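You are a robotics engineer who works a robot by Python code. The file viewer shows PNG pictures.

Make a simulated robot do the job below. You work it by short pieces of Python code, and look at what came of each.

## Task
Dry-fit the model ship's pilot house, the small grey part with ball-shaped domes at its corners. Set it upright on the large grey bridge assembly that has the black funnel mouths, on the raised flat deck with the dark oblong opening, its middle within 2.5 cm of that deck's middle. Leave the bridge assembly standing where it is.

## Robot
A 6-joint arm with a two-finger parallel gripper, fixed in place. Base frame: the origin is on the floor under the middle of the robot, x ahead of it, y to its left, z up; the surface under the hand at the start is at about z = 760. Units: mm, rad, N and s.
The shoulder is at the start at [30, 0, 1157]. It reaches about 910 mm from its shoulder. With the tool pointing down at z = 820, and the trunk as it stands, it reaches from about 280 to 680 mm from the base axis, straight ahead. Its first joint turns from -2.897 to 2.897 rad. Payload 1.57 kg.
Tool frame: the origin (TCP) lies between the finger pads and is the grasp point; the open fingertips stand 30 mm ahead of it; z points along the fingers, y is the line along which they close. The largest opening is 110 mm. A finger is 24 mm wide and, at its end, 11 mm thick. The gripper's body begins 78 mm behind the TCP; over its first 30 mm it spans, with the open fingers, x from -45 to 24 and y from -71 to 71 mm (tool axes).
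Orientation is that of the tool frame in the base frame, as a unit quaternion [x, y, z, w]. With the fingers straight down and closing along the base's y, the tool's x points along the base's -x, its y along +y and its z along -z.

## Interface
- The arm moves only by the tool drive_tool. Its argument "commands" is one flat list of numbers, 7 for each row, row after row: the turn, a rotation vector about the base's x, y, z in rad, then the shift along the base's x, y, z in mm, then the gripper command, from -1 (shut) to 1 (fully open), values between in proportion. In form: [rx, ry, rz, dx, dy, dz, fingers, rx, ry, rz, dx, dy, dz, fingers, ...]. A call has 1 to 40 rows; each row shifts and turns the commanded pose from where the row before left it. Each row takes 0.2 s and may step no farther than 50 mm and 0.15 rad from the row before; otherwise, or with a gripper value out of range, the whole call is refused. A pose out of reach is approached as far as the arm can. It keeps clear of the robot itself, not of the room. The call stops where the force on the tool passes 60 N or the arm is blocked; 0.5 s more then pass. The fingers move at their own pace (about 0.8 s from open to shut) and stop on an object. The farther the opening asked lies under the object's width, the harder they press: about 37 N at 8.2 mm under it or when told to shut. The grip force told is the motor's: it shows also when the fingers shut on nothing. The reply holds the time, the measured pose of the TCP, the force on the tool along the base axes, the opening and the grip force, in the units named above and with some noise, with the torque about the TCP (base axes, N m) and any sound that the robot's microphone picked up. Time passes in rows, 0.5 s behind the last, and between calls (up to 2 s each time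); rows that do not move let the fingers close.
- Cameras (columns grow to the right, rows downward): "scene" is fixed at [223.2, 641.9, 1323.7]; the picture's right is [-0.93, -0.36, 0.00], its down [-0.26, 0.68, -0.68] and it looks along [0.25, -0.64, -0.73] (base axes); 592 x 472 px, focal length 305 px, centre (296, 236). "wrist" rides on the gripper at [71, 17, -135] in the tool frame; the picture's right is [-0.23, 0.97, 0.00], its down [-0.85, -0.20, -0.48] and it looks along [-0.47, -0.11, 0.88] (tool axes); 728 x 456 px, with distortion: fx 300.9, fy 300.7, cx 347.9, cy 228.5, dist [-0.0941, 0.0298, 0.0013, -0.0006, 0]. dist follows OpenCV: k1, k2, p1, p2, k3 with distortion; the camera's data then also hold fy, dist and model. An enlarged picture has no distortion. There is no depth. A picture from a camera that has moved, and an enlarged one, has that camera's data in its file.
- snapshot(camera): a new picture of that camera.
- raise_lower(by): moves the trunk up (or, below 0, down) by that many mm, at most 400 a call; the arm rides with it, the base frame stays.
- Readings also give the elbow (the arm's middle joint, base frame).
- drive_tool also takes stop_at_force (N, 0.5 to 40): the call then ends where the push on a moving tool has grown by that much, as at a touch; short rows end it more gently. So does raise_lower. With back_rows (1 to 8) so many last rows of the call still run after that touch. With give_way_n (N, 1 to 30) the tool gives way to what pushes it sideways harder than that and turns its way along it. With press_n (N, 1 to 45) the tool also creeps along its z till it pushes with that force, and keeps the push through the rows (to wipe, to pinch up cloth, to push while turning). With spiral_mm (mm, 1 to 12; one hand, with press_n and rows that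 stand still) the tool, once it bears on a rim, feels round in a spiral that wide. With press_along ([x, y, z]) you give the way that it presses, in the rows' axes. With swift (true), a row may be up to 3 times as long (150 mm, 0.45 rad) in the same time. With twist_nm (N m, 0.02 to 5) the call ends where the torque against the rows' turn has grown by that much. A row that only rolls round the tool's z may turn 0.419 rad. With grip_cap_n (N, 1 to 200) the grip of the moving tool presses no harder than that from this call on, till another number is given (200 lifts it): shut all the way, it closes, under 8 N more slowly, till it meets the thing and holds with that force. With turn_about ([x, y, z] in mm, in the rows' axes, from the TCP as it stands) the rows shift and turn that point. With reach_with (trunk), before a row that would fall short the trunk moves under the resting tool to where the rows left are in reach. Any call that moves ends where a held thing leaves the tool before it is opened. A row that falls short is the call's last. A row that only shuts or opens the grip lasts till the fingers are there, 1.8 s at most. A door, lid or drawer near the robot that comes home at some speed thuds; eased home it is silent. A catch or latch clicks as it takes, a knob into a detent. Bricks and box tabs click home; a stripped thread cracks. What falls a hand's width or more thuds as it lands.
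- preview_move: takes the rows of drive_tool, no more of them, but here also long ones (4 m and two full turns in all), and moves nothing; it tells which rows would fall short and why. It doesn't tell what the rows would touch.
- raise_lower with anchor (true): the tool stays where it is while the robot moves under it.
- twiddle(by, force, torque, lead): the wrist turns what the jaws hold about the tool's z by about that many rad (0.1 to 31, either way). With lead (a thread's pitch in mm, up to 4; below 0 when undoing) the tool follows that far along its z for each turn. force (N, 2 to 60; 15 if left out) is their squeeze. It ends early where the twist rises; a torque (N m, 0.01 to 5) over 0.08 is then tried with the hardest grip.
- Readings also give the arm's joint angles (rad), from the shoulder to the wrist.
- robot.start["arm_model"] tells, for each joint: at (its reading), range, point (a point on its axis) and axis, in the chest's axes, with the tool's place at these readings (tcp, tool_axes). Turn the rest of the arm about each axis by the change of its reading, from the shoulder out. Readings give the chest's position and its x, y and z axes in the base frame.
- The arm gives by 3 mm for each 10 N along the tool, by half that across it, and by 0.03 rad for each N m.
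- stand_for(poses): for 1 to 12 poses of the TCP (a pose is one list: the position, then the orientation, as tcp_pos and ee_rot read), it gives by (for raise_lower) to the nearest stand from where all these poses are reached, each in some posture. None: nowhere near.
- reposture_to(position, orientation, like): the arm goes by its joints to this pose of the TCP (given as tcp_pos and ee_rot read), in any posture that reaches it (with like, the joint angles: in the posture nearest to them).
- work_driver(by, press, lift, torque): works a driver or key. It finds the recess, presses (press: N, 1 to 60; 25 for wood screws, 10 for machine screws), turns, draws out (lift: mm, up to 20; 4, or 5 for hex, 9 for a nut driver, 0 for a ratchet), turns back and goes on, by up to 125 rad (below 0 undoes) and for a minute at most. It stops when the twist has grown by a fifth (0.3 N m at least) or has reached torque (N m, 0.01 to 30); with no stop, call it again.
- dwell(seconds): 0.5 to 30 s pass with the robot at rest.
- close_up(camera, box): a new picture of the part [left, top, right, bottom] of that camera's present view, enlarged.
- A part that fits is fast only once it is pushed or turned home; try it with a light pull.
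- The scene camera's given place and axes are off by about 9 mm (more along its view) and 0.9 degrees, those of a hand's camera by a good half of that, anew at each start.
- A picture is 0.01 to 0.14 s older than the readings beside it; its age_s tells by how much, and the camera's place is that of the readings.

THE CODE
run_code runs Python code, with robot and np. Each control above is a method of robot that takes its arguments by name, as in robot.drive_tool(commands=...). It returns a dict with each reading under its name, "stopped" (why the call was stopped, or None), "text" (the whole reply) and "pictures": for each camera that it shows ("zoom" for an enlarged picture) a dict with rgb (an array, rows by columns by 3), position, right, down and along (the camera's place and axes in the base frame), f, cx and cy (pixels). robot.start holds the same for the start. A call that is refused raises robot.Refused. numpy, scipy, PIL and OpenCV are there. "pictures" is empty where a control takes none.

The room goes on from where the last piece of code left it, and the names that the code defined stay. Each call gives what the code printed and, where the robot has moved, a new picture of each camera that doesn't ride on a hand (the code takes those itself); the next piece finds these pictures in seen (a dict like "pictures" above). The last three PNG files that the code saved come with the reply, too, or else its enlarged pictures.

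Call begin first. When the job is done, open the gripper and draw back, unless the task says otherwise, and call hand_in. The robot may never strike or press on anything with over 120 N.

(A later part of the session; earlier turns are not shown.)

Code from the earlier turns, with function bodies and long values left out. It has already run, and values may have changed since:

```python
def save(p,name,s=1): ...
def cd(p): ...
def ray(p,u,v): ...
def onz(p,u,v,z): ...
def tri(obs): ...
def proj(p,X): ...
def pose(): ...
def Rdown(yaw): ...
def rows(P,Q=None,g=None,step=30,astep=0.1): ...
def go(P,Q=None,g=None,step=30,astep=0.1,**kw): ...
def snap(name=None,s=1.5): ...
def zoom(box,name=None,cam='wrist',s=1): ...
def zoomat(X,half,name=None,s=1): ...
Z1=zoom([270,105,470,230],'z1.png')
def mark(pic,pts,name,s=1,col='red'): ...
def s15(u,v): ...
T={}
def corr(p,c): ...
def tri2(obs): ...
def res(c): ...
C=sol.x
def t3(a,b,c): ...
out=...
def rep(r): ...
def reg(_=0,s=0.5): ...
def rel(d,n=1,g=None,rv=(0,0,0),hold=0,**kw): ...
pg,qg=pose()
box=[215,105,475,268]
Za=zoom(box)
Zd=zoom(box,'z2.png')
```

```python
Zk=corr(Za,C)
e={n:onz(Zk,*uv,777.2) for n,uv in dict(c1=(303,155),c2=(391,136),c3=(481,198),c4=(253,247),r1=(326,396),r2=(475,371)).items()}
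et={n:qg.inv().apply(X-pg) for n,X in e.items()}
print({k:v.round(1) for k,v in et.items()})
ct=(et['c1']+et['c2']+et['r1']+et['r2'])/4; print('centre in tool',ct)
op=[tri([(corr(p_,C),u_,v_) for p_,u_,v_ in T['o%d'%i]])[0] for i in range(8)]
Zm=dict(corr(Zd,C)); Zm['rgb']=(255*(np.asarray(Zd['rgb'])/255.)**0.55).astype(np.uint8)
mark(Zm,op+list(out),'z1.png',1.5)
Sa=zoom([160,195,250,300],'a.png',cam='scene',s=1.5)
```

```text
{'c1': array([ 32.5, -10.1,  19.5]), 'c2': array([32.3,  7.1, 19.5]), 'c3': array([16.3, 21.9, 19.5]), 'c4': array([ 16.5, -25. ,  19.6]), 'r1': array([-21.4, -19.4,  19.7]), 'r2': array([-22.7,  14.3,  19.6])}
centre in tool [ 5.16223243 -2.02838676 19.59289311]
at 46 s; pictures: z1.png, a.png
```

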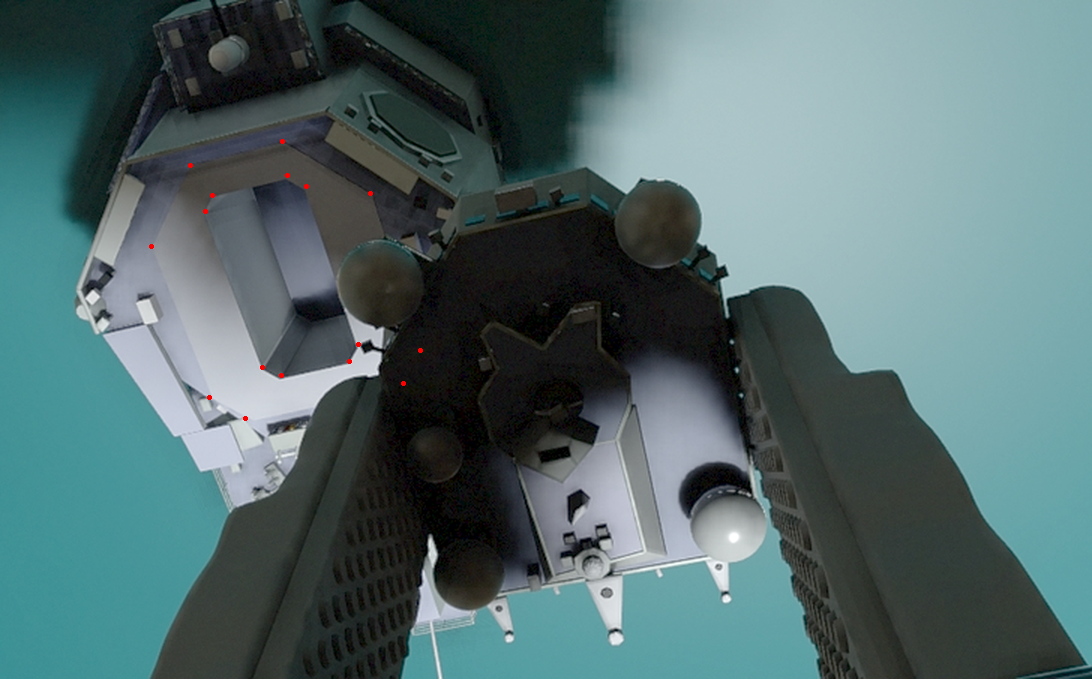

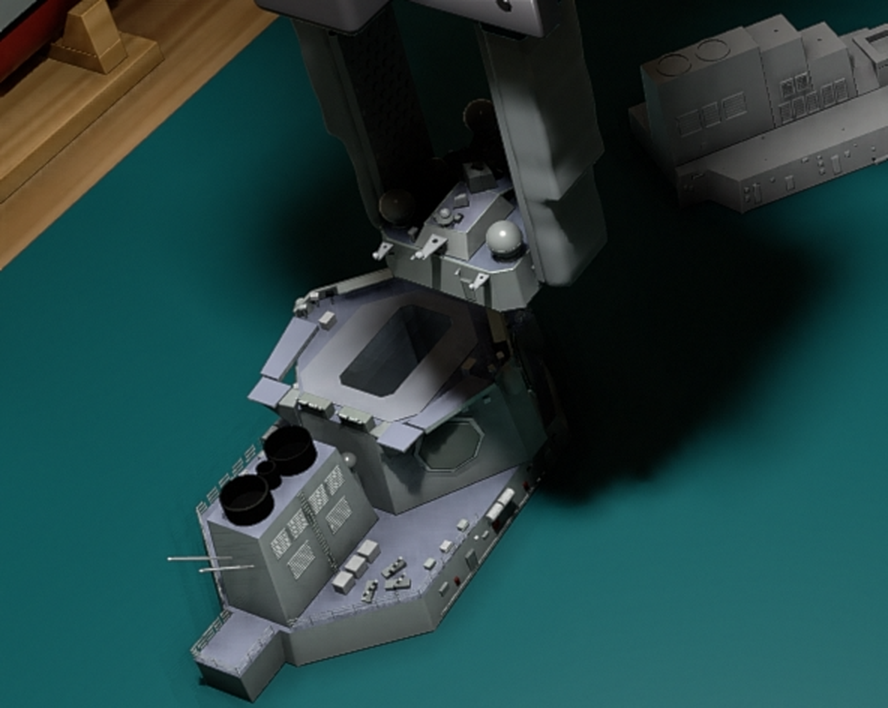

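```python
TG=np.array([620.3,283.8])
go([TG[0],TG[1],895],Rdown(90),step=10); reg()
go([TG[0],TG[1],865],Rdown(90),step=4,stop_at_force=3); reg()
def bright(Z,g=0.55):
    Zm=dict(corr(Z,C)); Zm['rgb']=(255*(np.asarray(Z['rgb'])/255.)**g).astype(np.uint8); return Zm
Ze=zoom([215,80,475,280]); mark(bright(Ze),list(out),'z1.png',1.5)
Sa=zoom([160,205,240,300],'a.png',cam='scene',s=1.5)
p,q=pose(); print({k:(p+q.apply(v)).round(1) for k,v in et.items()})
```

```text
{'stopped': None, 'time': 48.3, 'tcp_pos': [621.0, 282.2, 893.9], 'ee_rot': [0.709, -0.706, 0.0, 0.002], 'wrist_force': [0.6, -0.2, -0.5], 'width': 47.4, 'finger_force': 8.7}
{'stopped': None, 'time': 48.8, 'tcp_pos': [621.2, 282.4, 894.2], 'ee_rot': [0.709, -0.706, 0.0, 0.002], 'wrist_force': [1.0, -0.8, -0.3], 'width': 47.4, 'finger_force': 9.4}
  >> mean force: [-0.07, 0.0, -0.32]
{'stopped': None, 'time': 50.7, 'tcp_pos': [620.1, 283.9, 866.1], 'ee_rot': [0.708, -0.706, -0.003, 0.0], 'wrist_force': [-1.0, -0.6, 0.2], 'width': 47.4, 'finger_force': 8.8}
{'stopped': None, 'time': 51.2, 'tcp_pos': [620.0, 284.0, 866.1], 'ee_rot': [0.708, -0.706, -0.003, 0.0], 'wrist_force': [0.2, 0.0, -0.5], 'width': 47.4, 'finger_force': 9.7}
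  >> mean force: [-0.44, 0.09, -0.26]
{'c1': array([630.2, 251.6, 846.4]), 'c2': array([612.9, 251.8, 846.5]), 'c3': array([598. , 267.8, 846.6]), 'c4': array([645. , 267.6, 846.3]), 'r1': array([639.3, 305.6, 846.4]), 'r2': array([605.6, 306.7, 846.6])}
at 51 s; pictures: scene, z1.png, a.png
```

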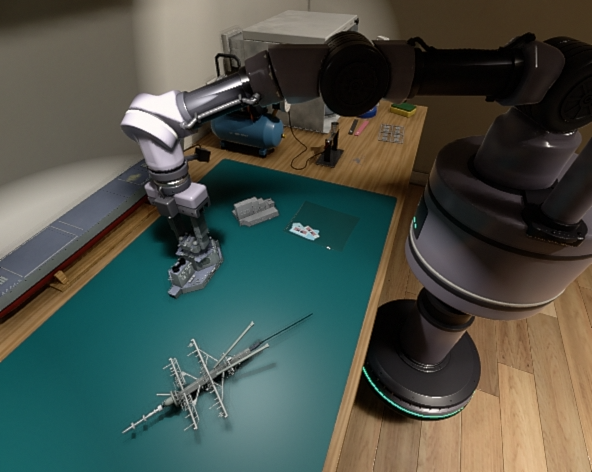

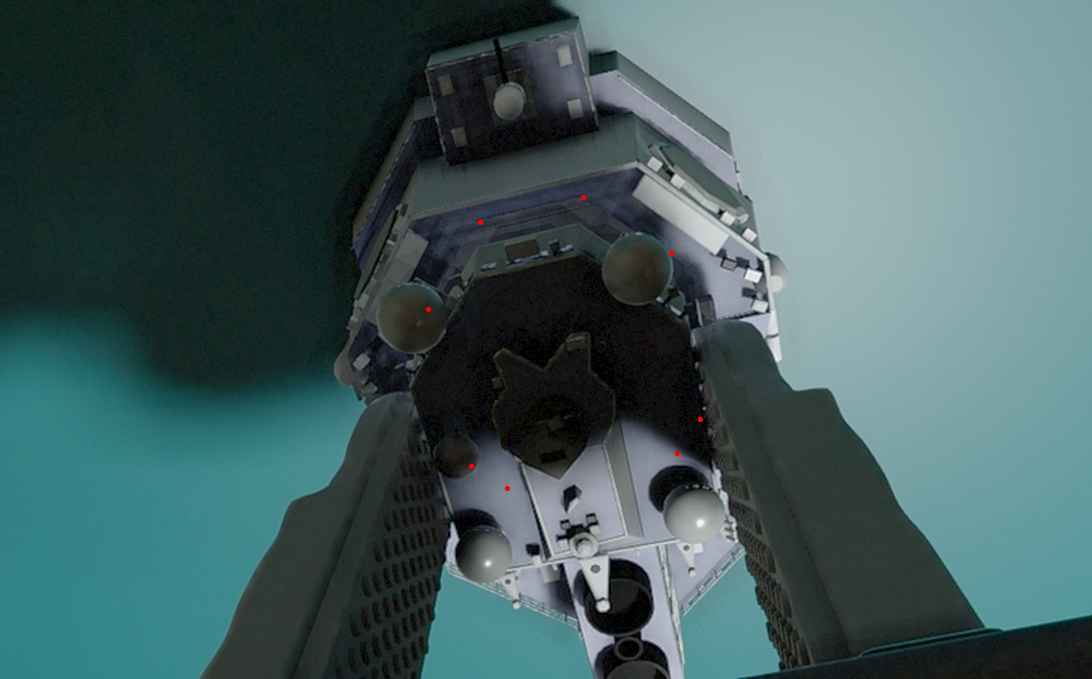

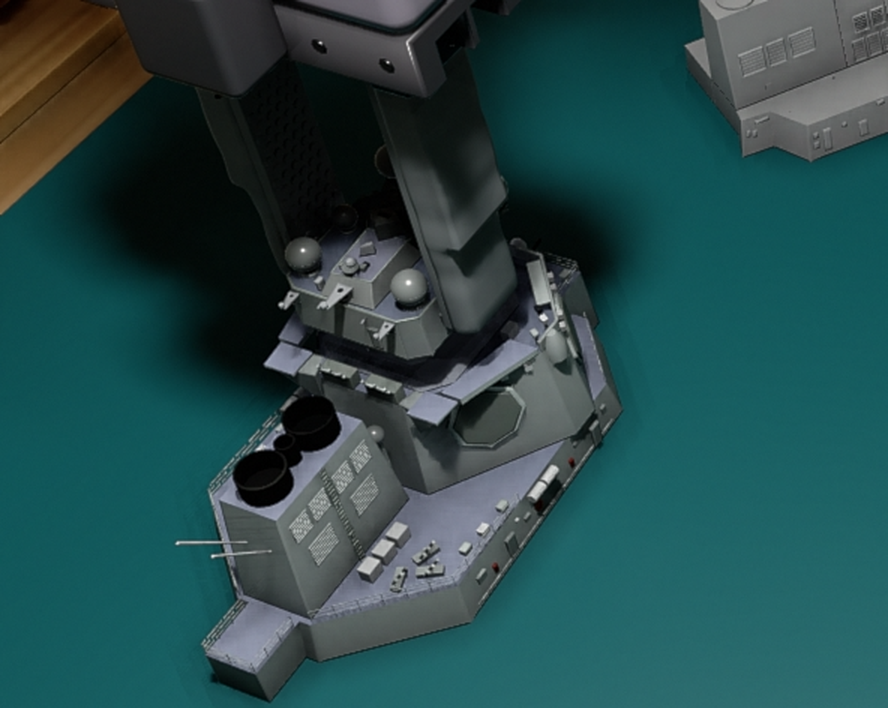

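```python
r=rel([0,0,-9],n=5,stop_at_force=2.5)
if not r['stopped']:
    r=rel([0,0,-11],n=16,stop_at_force=2.0)
reg(s=1)
Zf=zoom([215,80,475,280]); mark(bright(Zf),list(out),'z1.png',1.5)
Sa=zoom([160,205,240,300],'a.png',cam='scene',s=1.5)
```

```text
{'stopped': None, 'time': 52.6, 'tcp_pos': [619.0, 283.6, 856.4], 'ee_rot': [0.708, -0.706, -0.003, 0.0], 'wrist_force': [0.0, -0.9, -0.5], 'width': 47.4, 'finger_force': 9.5}
{'stopped': "stopped in row 12: the force on the tool changed by as much as was asked; the commanded pose now lies on the row's line, as far along as the tool got", 'time': 55.5, 'tcp_pos': [619.0, 284.3, 851.2], 'ee_rot': [0.708, -0.706, -0.003, 0.0], 'wrist_force': [-0.2, -0.3, -0.1], 'width': 47.4, 'finger_force': 10.5}
  >> stopped in row 12: the force on the tool changed by as much as was asked; the commanded pose now lies on the row's line, as far along as the tool got
{'stopped': None, 'time': 56.5, 'tcp_pos': [619.0, 284.3, 851.2], 'ee_rot': [0.708, -0.706, -0.003, 0.0], 'wrist_force': [0.8, -0.2, 0.1], 'width': 47.4, 'finger_force': 10.7}
  >> mean force: [-0.01, 0.04, 0.11]
at 56 s; pictures: scene, z1.png, a.png
```

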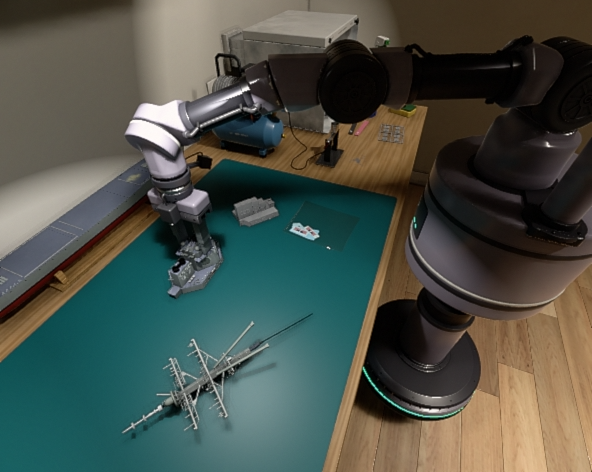

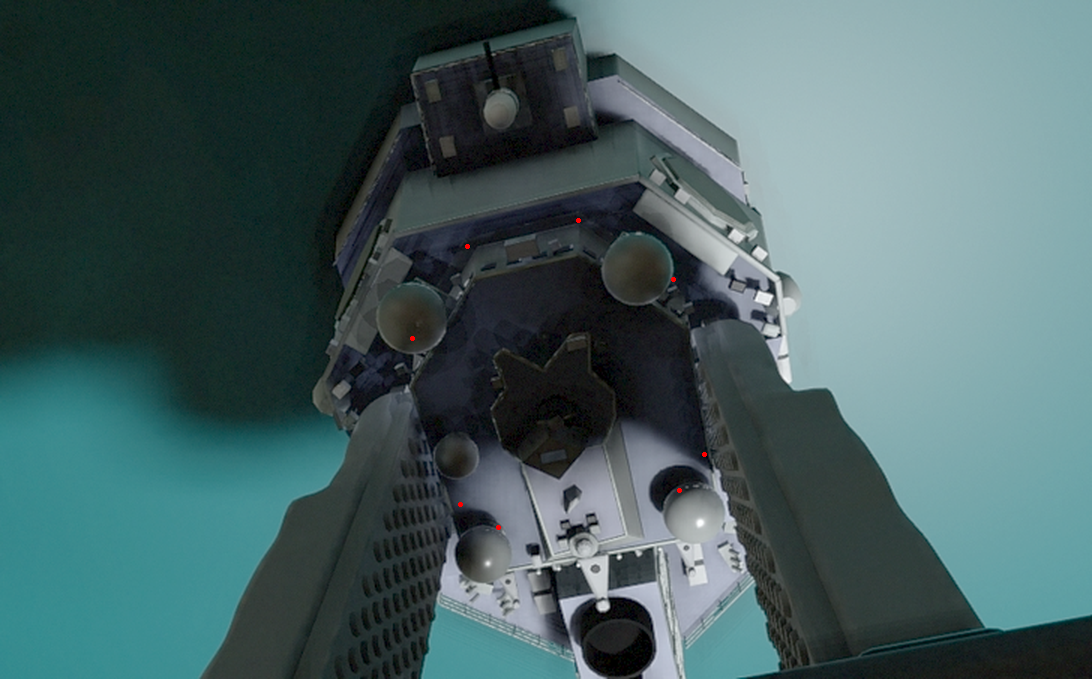

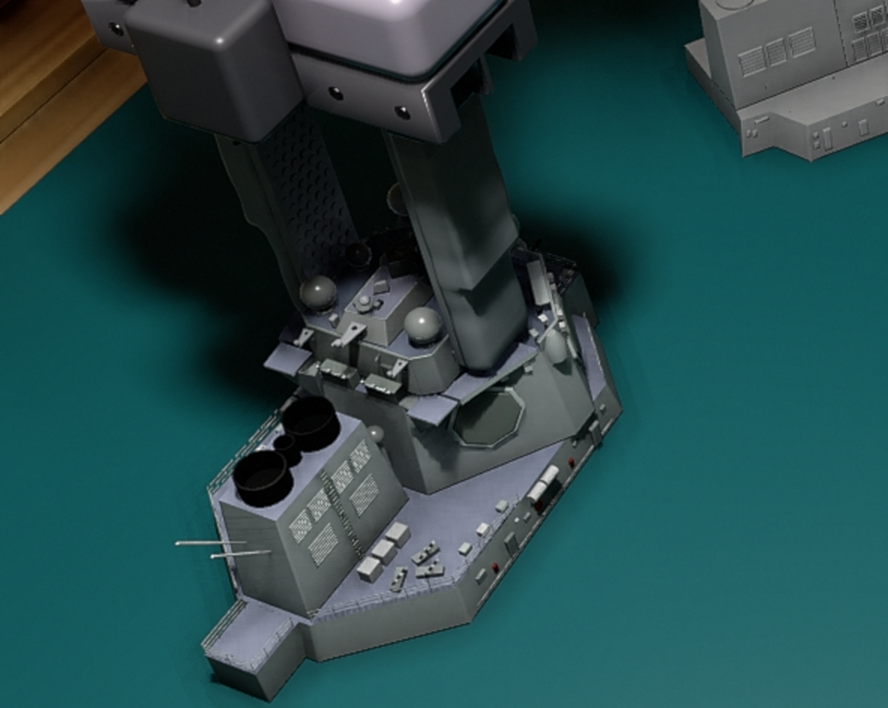

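```python
rel([0,0,0],g=0.0,hold=3)
rel([0,0,0],g=0.2,hold=3); reg()
Zg=zoom([215,80,475,280]); mark(bright(Zg),list(out),'z1.png',1.5)
Sa=zoom([160,205,240,300],'a.png',cam='scene',s=1.5)
```

```text
{'stopped': None, 'time': 57.8, 'tcp_pos': [620.9, 283.6, 851.6], 'ee_rot': [-0.705, 0.709, 0.003, 0.0], 'wrist_force': [0.0, 0.3, 0.3], 'width': 55.4, 'finger_force': 0.1}
  >> mean force: [-0.17, -0.05, 0.75]
{'stopped': None, 'time': 59.2, 'tcp_pos': [620.9, 283.5, 851.7], 'ee_rot': [0.708, -0.707, -0.003, -0.002], 'wrist_force': [-0.1, 0.3, -0.2], 'width': 66.3, 'finger_force': 0.1}
  >> mean force: [-0.13, 0.25, 0.04]
{'stopped': None, 'time': 59.7, 'tcp_pos': [620.9, 283.5, 851.7], 'ee_rot': [0.708, -0.707, -0.003, -0.002], 'wrist_force': [0.7, -0.5, 0.7], 'width': 66.3, 'finger_force': 0.0}
  >> mean force: [-0.06, -0.41, -0.02]
at 60 s; pictures: scene, z1.png, a.png
```

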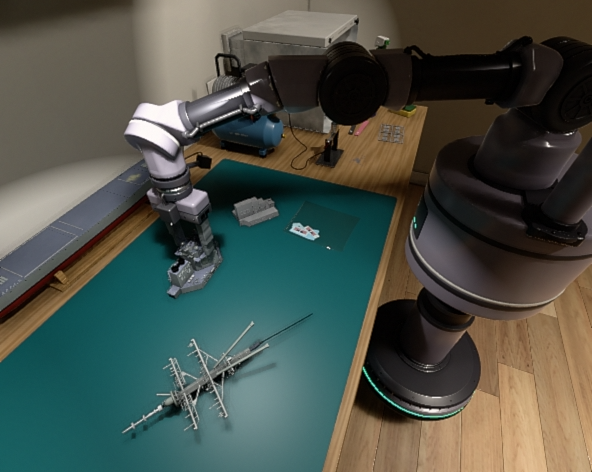

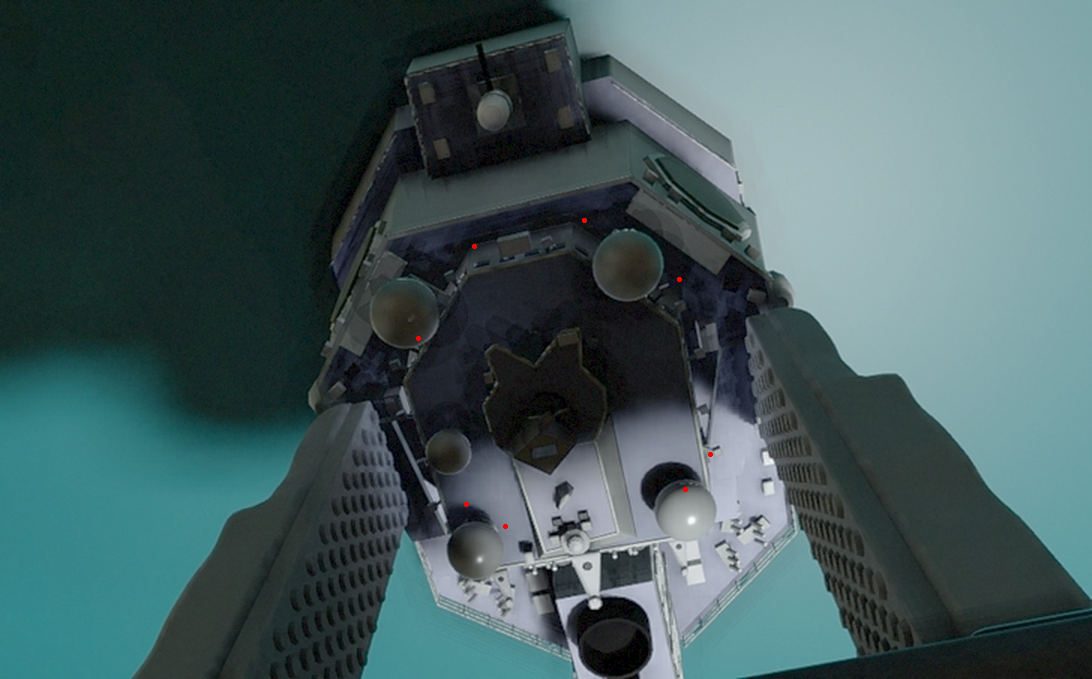

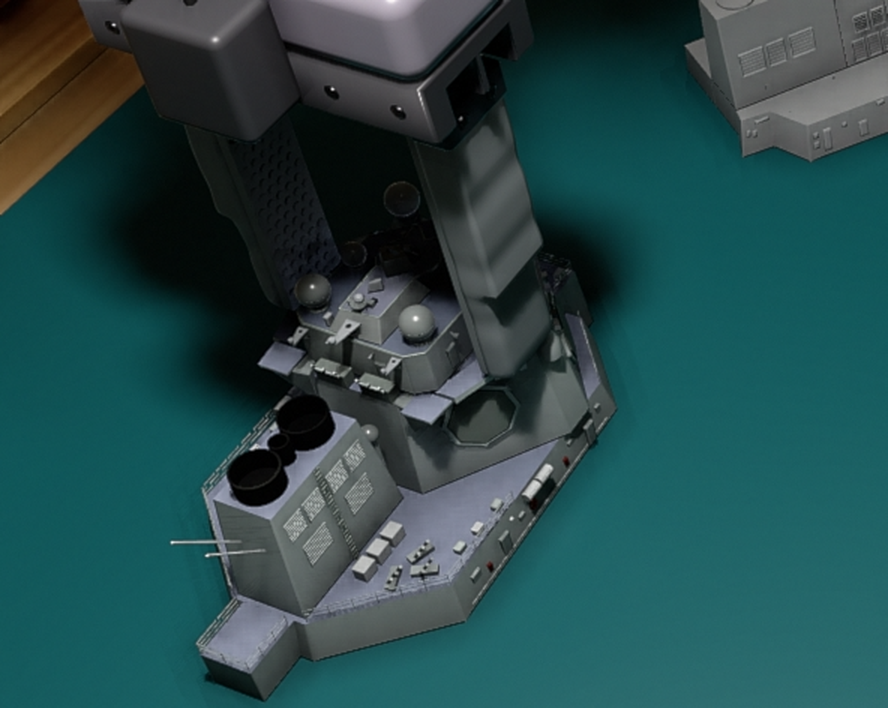

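```python
rel([0,0,15],n=5,stop_at_force=5)
rel([0,0,55],n=5)
go([610,290,935],Rdown(90),g=1.0,step=10); reg(s=1)
Zh=zoomat([622,290,820],110); save(bright(Zh,0.7),'z1.png',1.5)
go([590,300,988],Rdown(0),astep=0.12); reg(s=1)
Zi=zoom([270,105,470,230]); save(bright(Zi,0.8),'z2.png',1.5)
Sa=zoom([150,220,250,310],'a.png',cam='scene',s=1.5)
```

```text
{'stopped': None, 'time': 61.1, 'tcp_pos': [621.3, 284.2, 867.1], 'ee_rot': [0.708, -0.707, -0.002, -0.002], 'wrist_force': [-0.5, 0.4, -0.3], 'width': 66.3, 'finger_force': 0.1}
{'stopped': None, 'time': 62.5, 'tcp_pos': [619.9, 282.6, 919.1], 'ee_rot': [0.708, -0.707, -0.002, -0.002], 'wrist_force': [0.4, -0.1, 0.2], 'width': 66.3, 'finger_force': 0.0}
{'stopped': None, 'time': 63.6, 'tcp_pos': [610.6, 291.5, 936.7], 'ee_rot': [0.708, -0.707, 0.0, 0.0], 'wrist_force': [-0.2, -0.3, 0.3], 'width': 109.1, 'finger_force': 0.0}
{'stopped': None, 'time': 64.6, 'tcp_pos': [610.7, 291.4, 936.5], 'ee_rot': [0.708, -0.707, 0.0, 0.0], 'wrist_force': [0.4, -0.2, 0.1], 'width': 109.1, 'finger_force': 0.1}
  >> mean force: [-0.1, 0.42, -0.19]
{'stopped': None, 'time': 68.0, 'tcp_pos': [588.9, 300.2, 989.1], 'ee_rot': [0.001, 1.0, 0.003, 0.0], 'wrist_force': [-0.6, 0.4, -0.7], 'width': 109.1, 'finger_force': 0.1}
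{'stopped': None, 'time': 69.0, 'tcp_pos': [589.2, 300.5, 989.3], 'ee_rot': [0.001, 1.0, 0.003, 0.0], 'wrist_force': [-0.3, -0.3, 0.6], 'width': 109.1, 'finger_force': 0.0}
  >> mean force: [0.01, 0.02, 0.06]
at 69 s; pictures: scene, z1.png, z2.png, a.png
```

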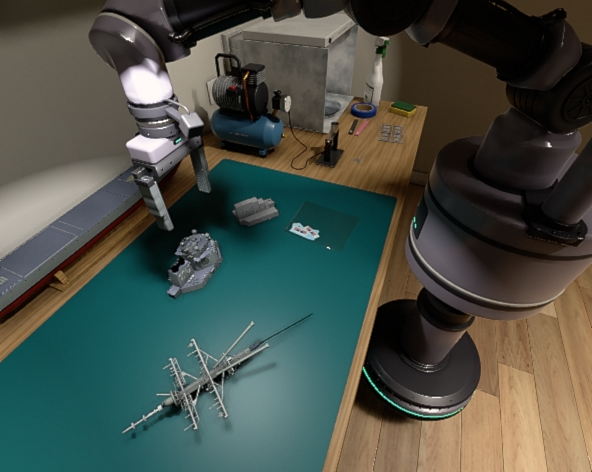

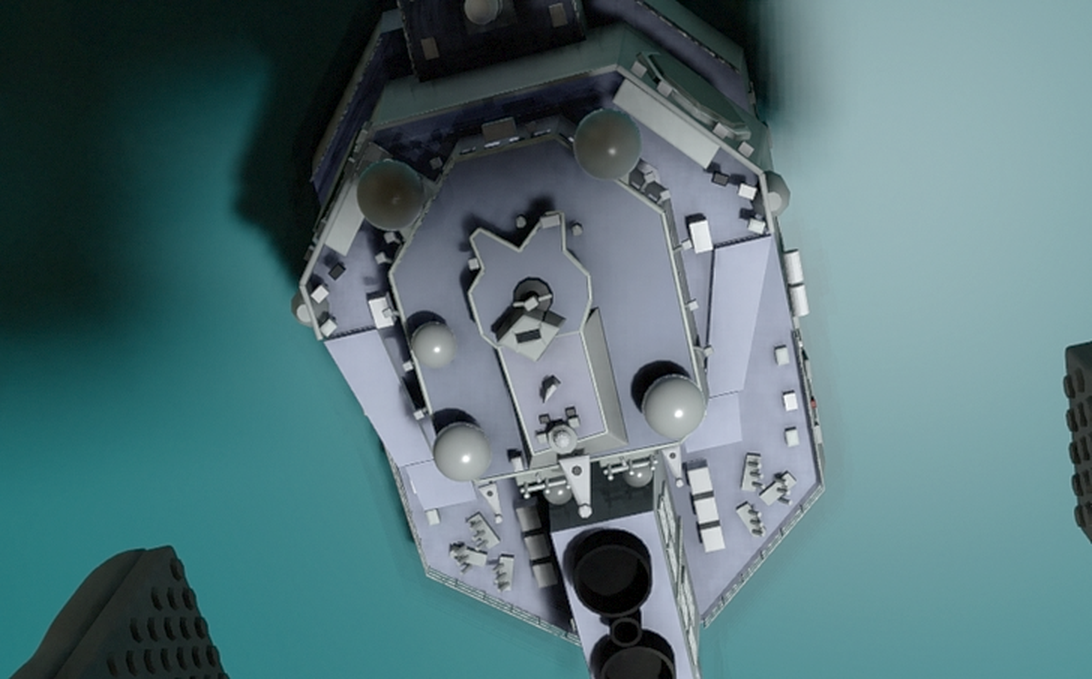

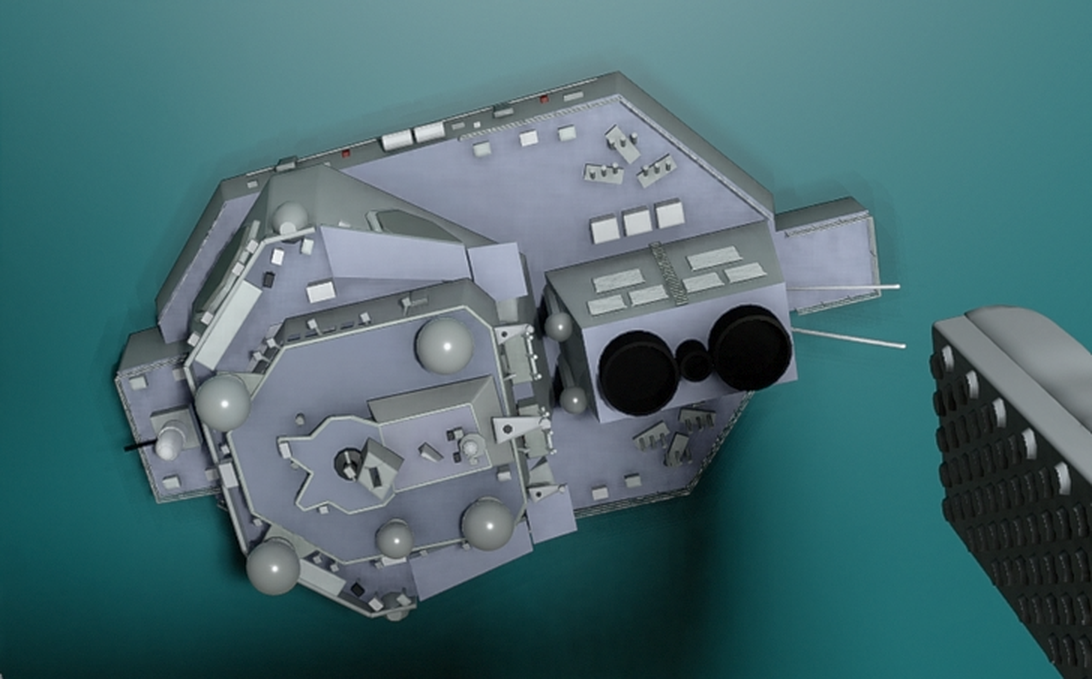

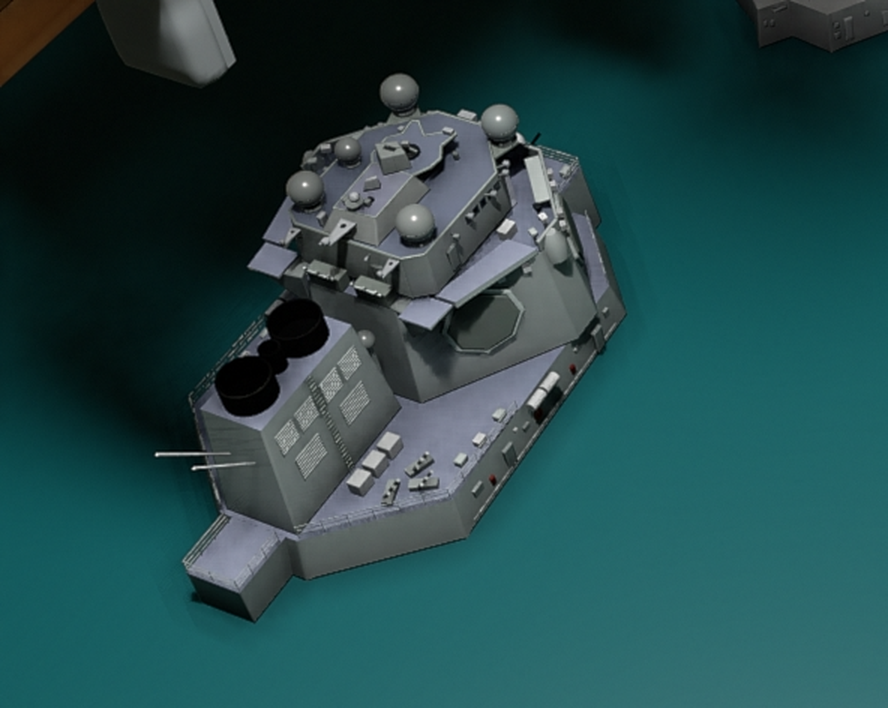

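```python
H,I=corr(Zh,C),corr(Zi,C)
def t2(a,b): return tri([(H,*s15(*a)),(I,*s15(*b))])
dm={n:t2(a_,b_) for n,(a_,b_) in dict(FL=((390,194),(273,566)),FR=((607,145),(223,402)),RL=((461,452),(488,523)),RR=((673,407),(444,346))).items()}
print(dm)
bx=t2((699,235),(320,291)); print('box2 now',bx,'before',tri([(corr(p_,C),u_,v_) for p_,u_,v_ in T['box2']]))
print('base corner now',onz(I,*s15(618,71),765).round(1),'before',onz(corr(Z1,C),420,44,765).round(1))
print('ant now',onz(I,*s15(898,287),828).round(1),'before',onz(corr(Z1,C),608,189,828).round(1))
m=sum(v[0] for v in dm.values())/4; print('dome mean',m,'-> footprint middle ~',m[:2]+[0,4.1])
go([528,121,990],Rdown(0),g=1.0); reg(s=3)
Sa=zoom([150,220,250,310],'a.png',cam='scene',s=1.5)
```

```text
{'FL': (array([641.7, 255.7, 837.3]), [0.5, 0.5]), 'FR': (array([606.5, 255.9, 838.2]), [0.7, 0.7]), 'RL': (array([642.2, 299.4, 838. ]), [0.5, 0.5]), 'RR': (array([605., 299., 840.]), [0.6, 0.6])}
box2 now (array([594.8, 276.9, 818.8]), [0.5, 0.5]) before (array([592.2, 276.2, 817.5]), [0.7, 0.6, 0.9])
base corner now [576.1 345.6 765. ] before [573.5 344.  765. ]
ant now [616.6 384.8 828. ] before [614.  383.1 828. ]
dome mean [623.85  277.5   838.375] -> footprint middle ~ [623.85 281.6 ]
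{'stopped': None, 'time': 71.5, 'tcp_pos': [528.5, 121.4, 990.5], 'ee_rot': [0.0, 1.0, -0.001, 0.0], 'wrist_force': [0.0, -0.7, -0.5], 'width': 109.1, 'finger_force': 0.0}
{'stopped': None, 'time': 74.5, 'tcp_pos': [528.5, 121.4, 990.5], 'ee_rot': [0.0, 1.0, -0.001, 0.0], 'wrist_force': [-0.2, 0.2, -0.2], 'width': 109.1, 'finger_force': 0.1}
  >> mean force: [0.0, -0.05, 0.05]
at 75 s; pictures: scene, a.png
```

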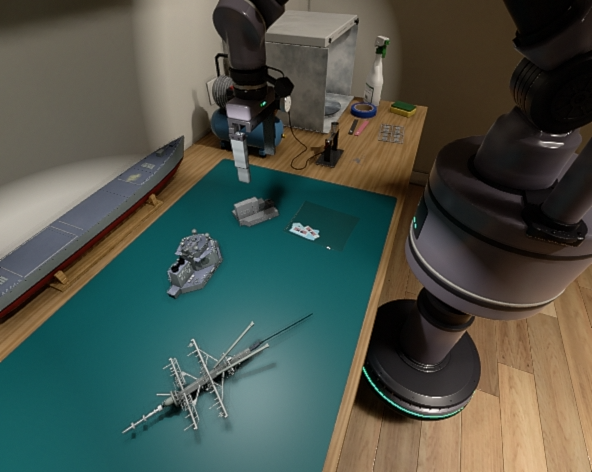

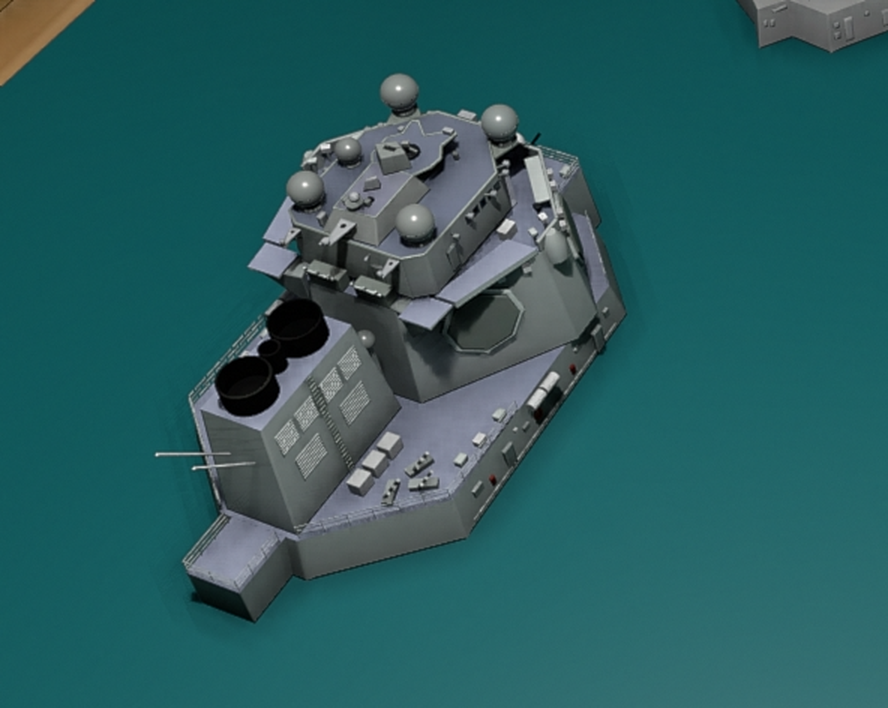

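Request:
hand_in()

```text
Handed in.
```

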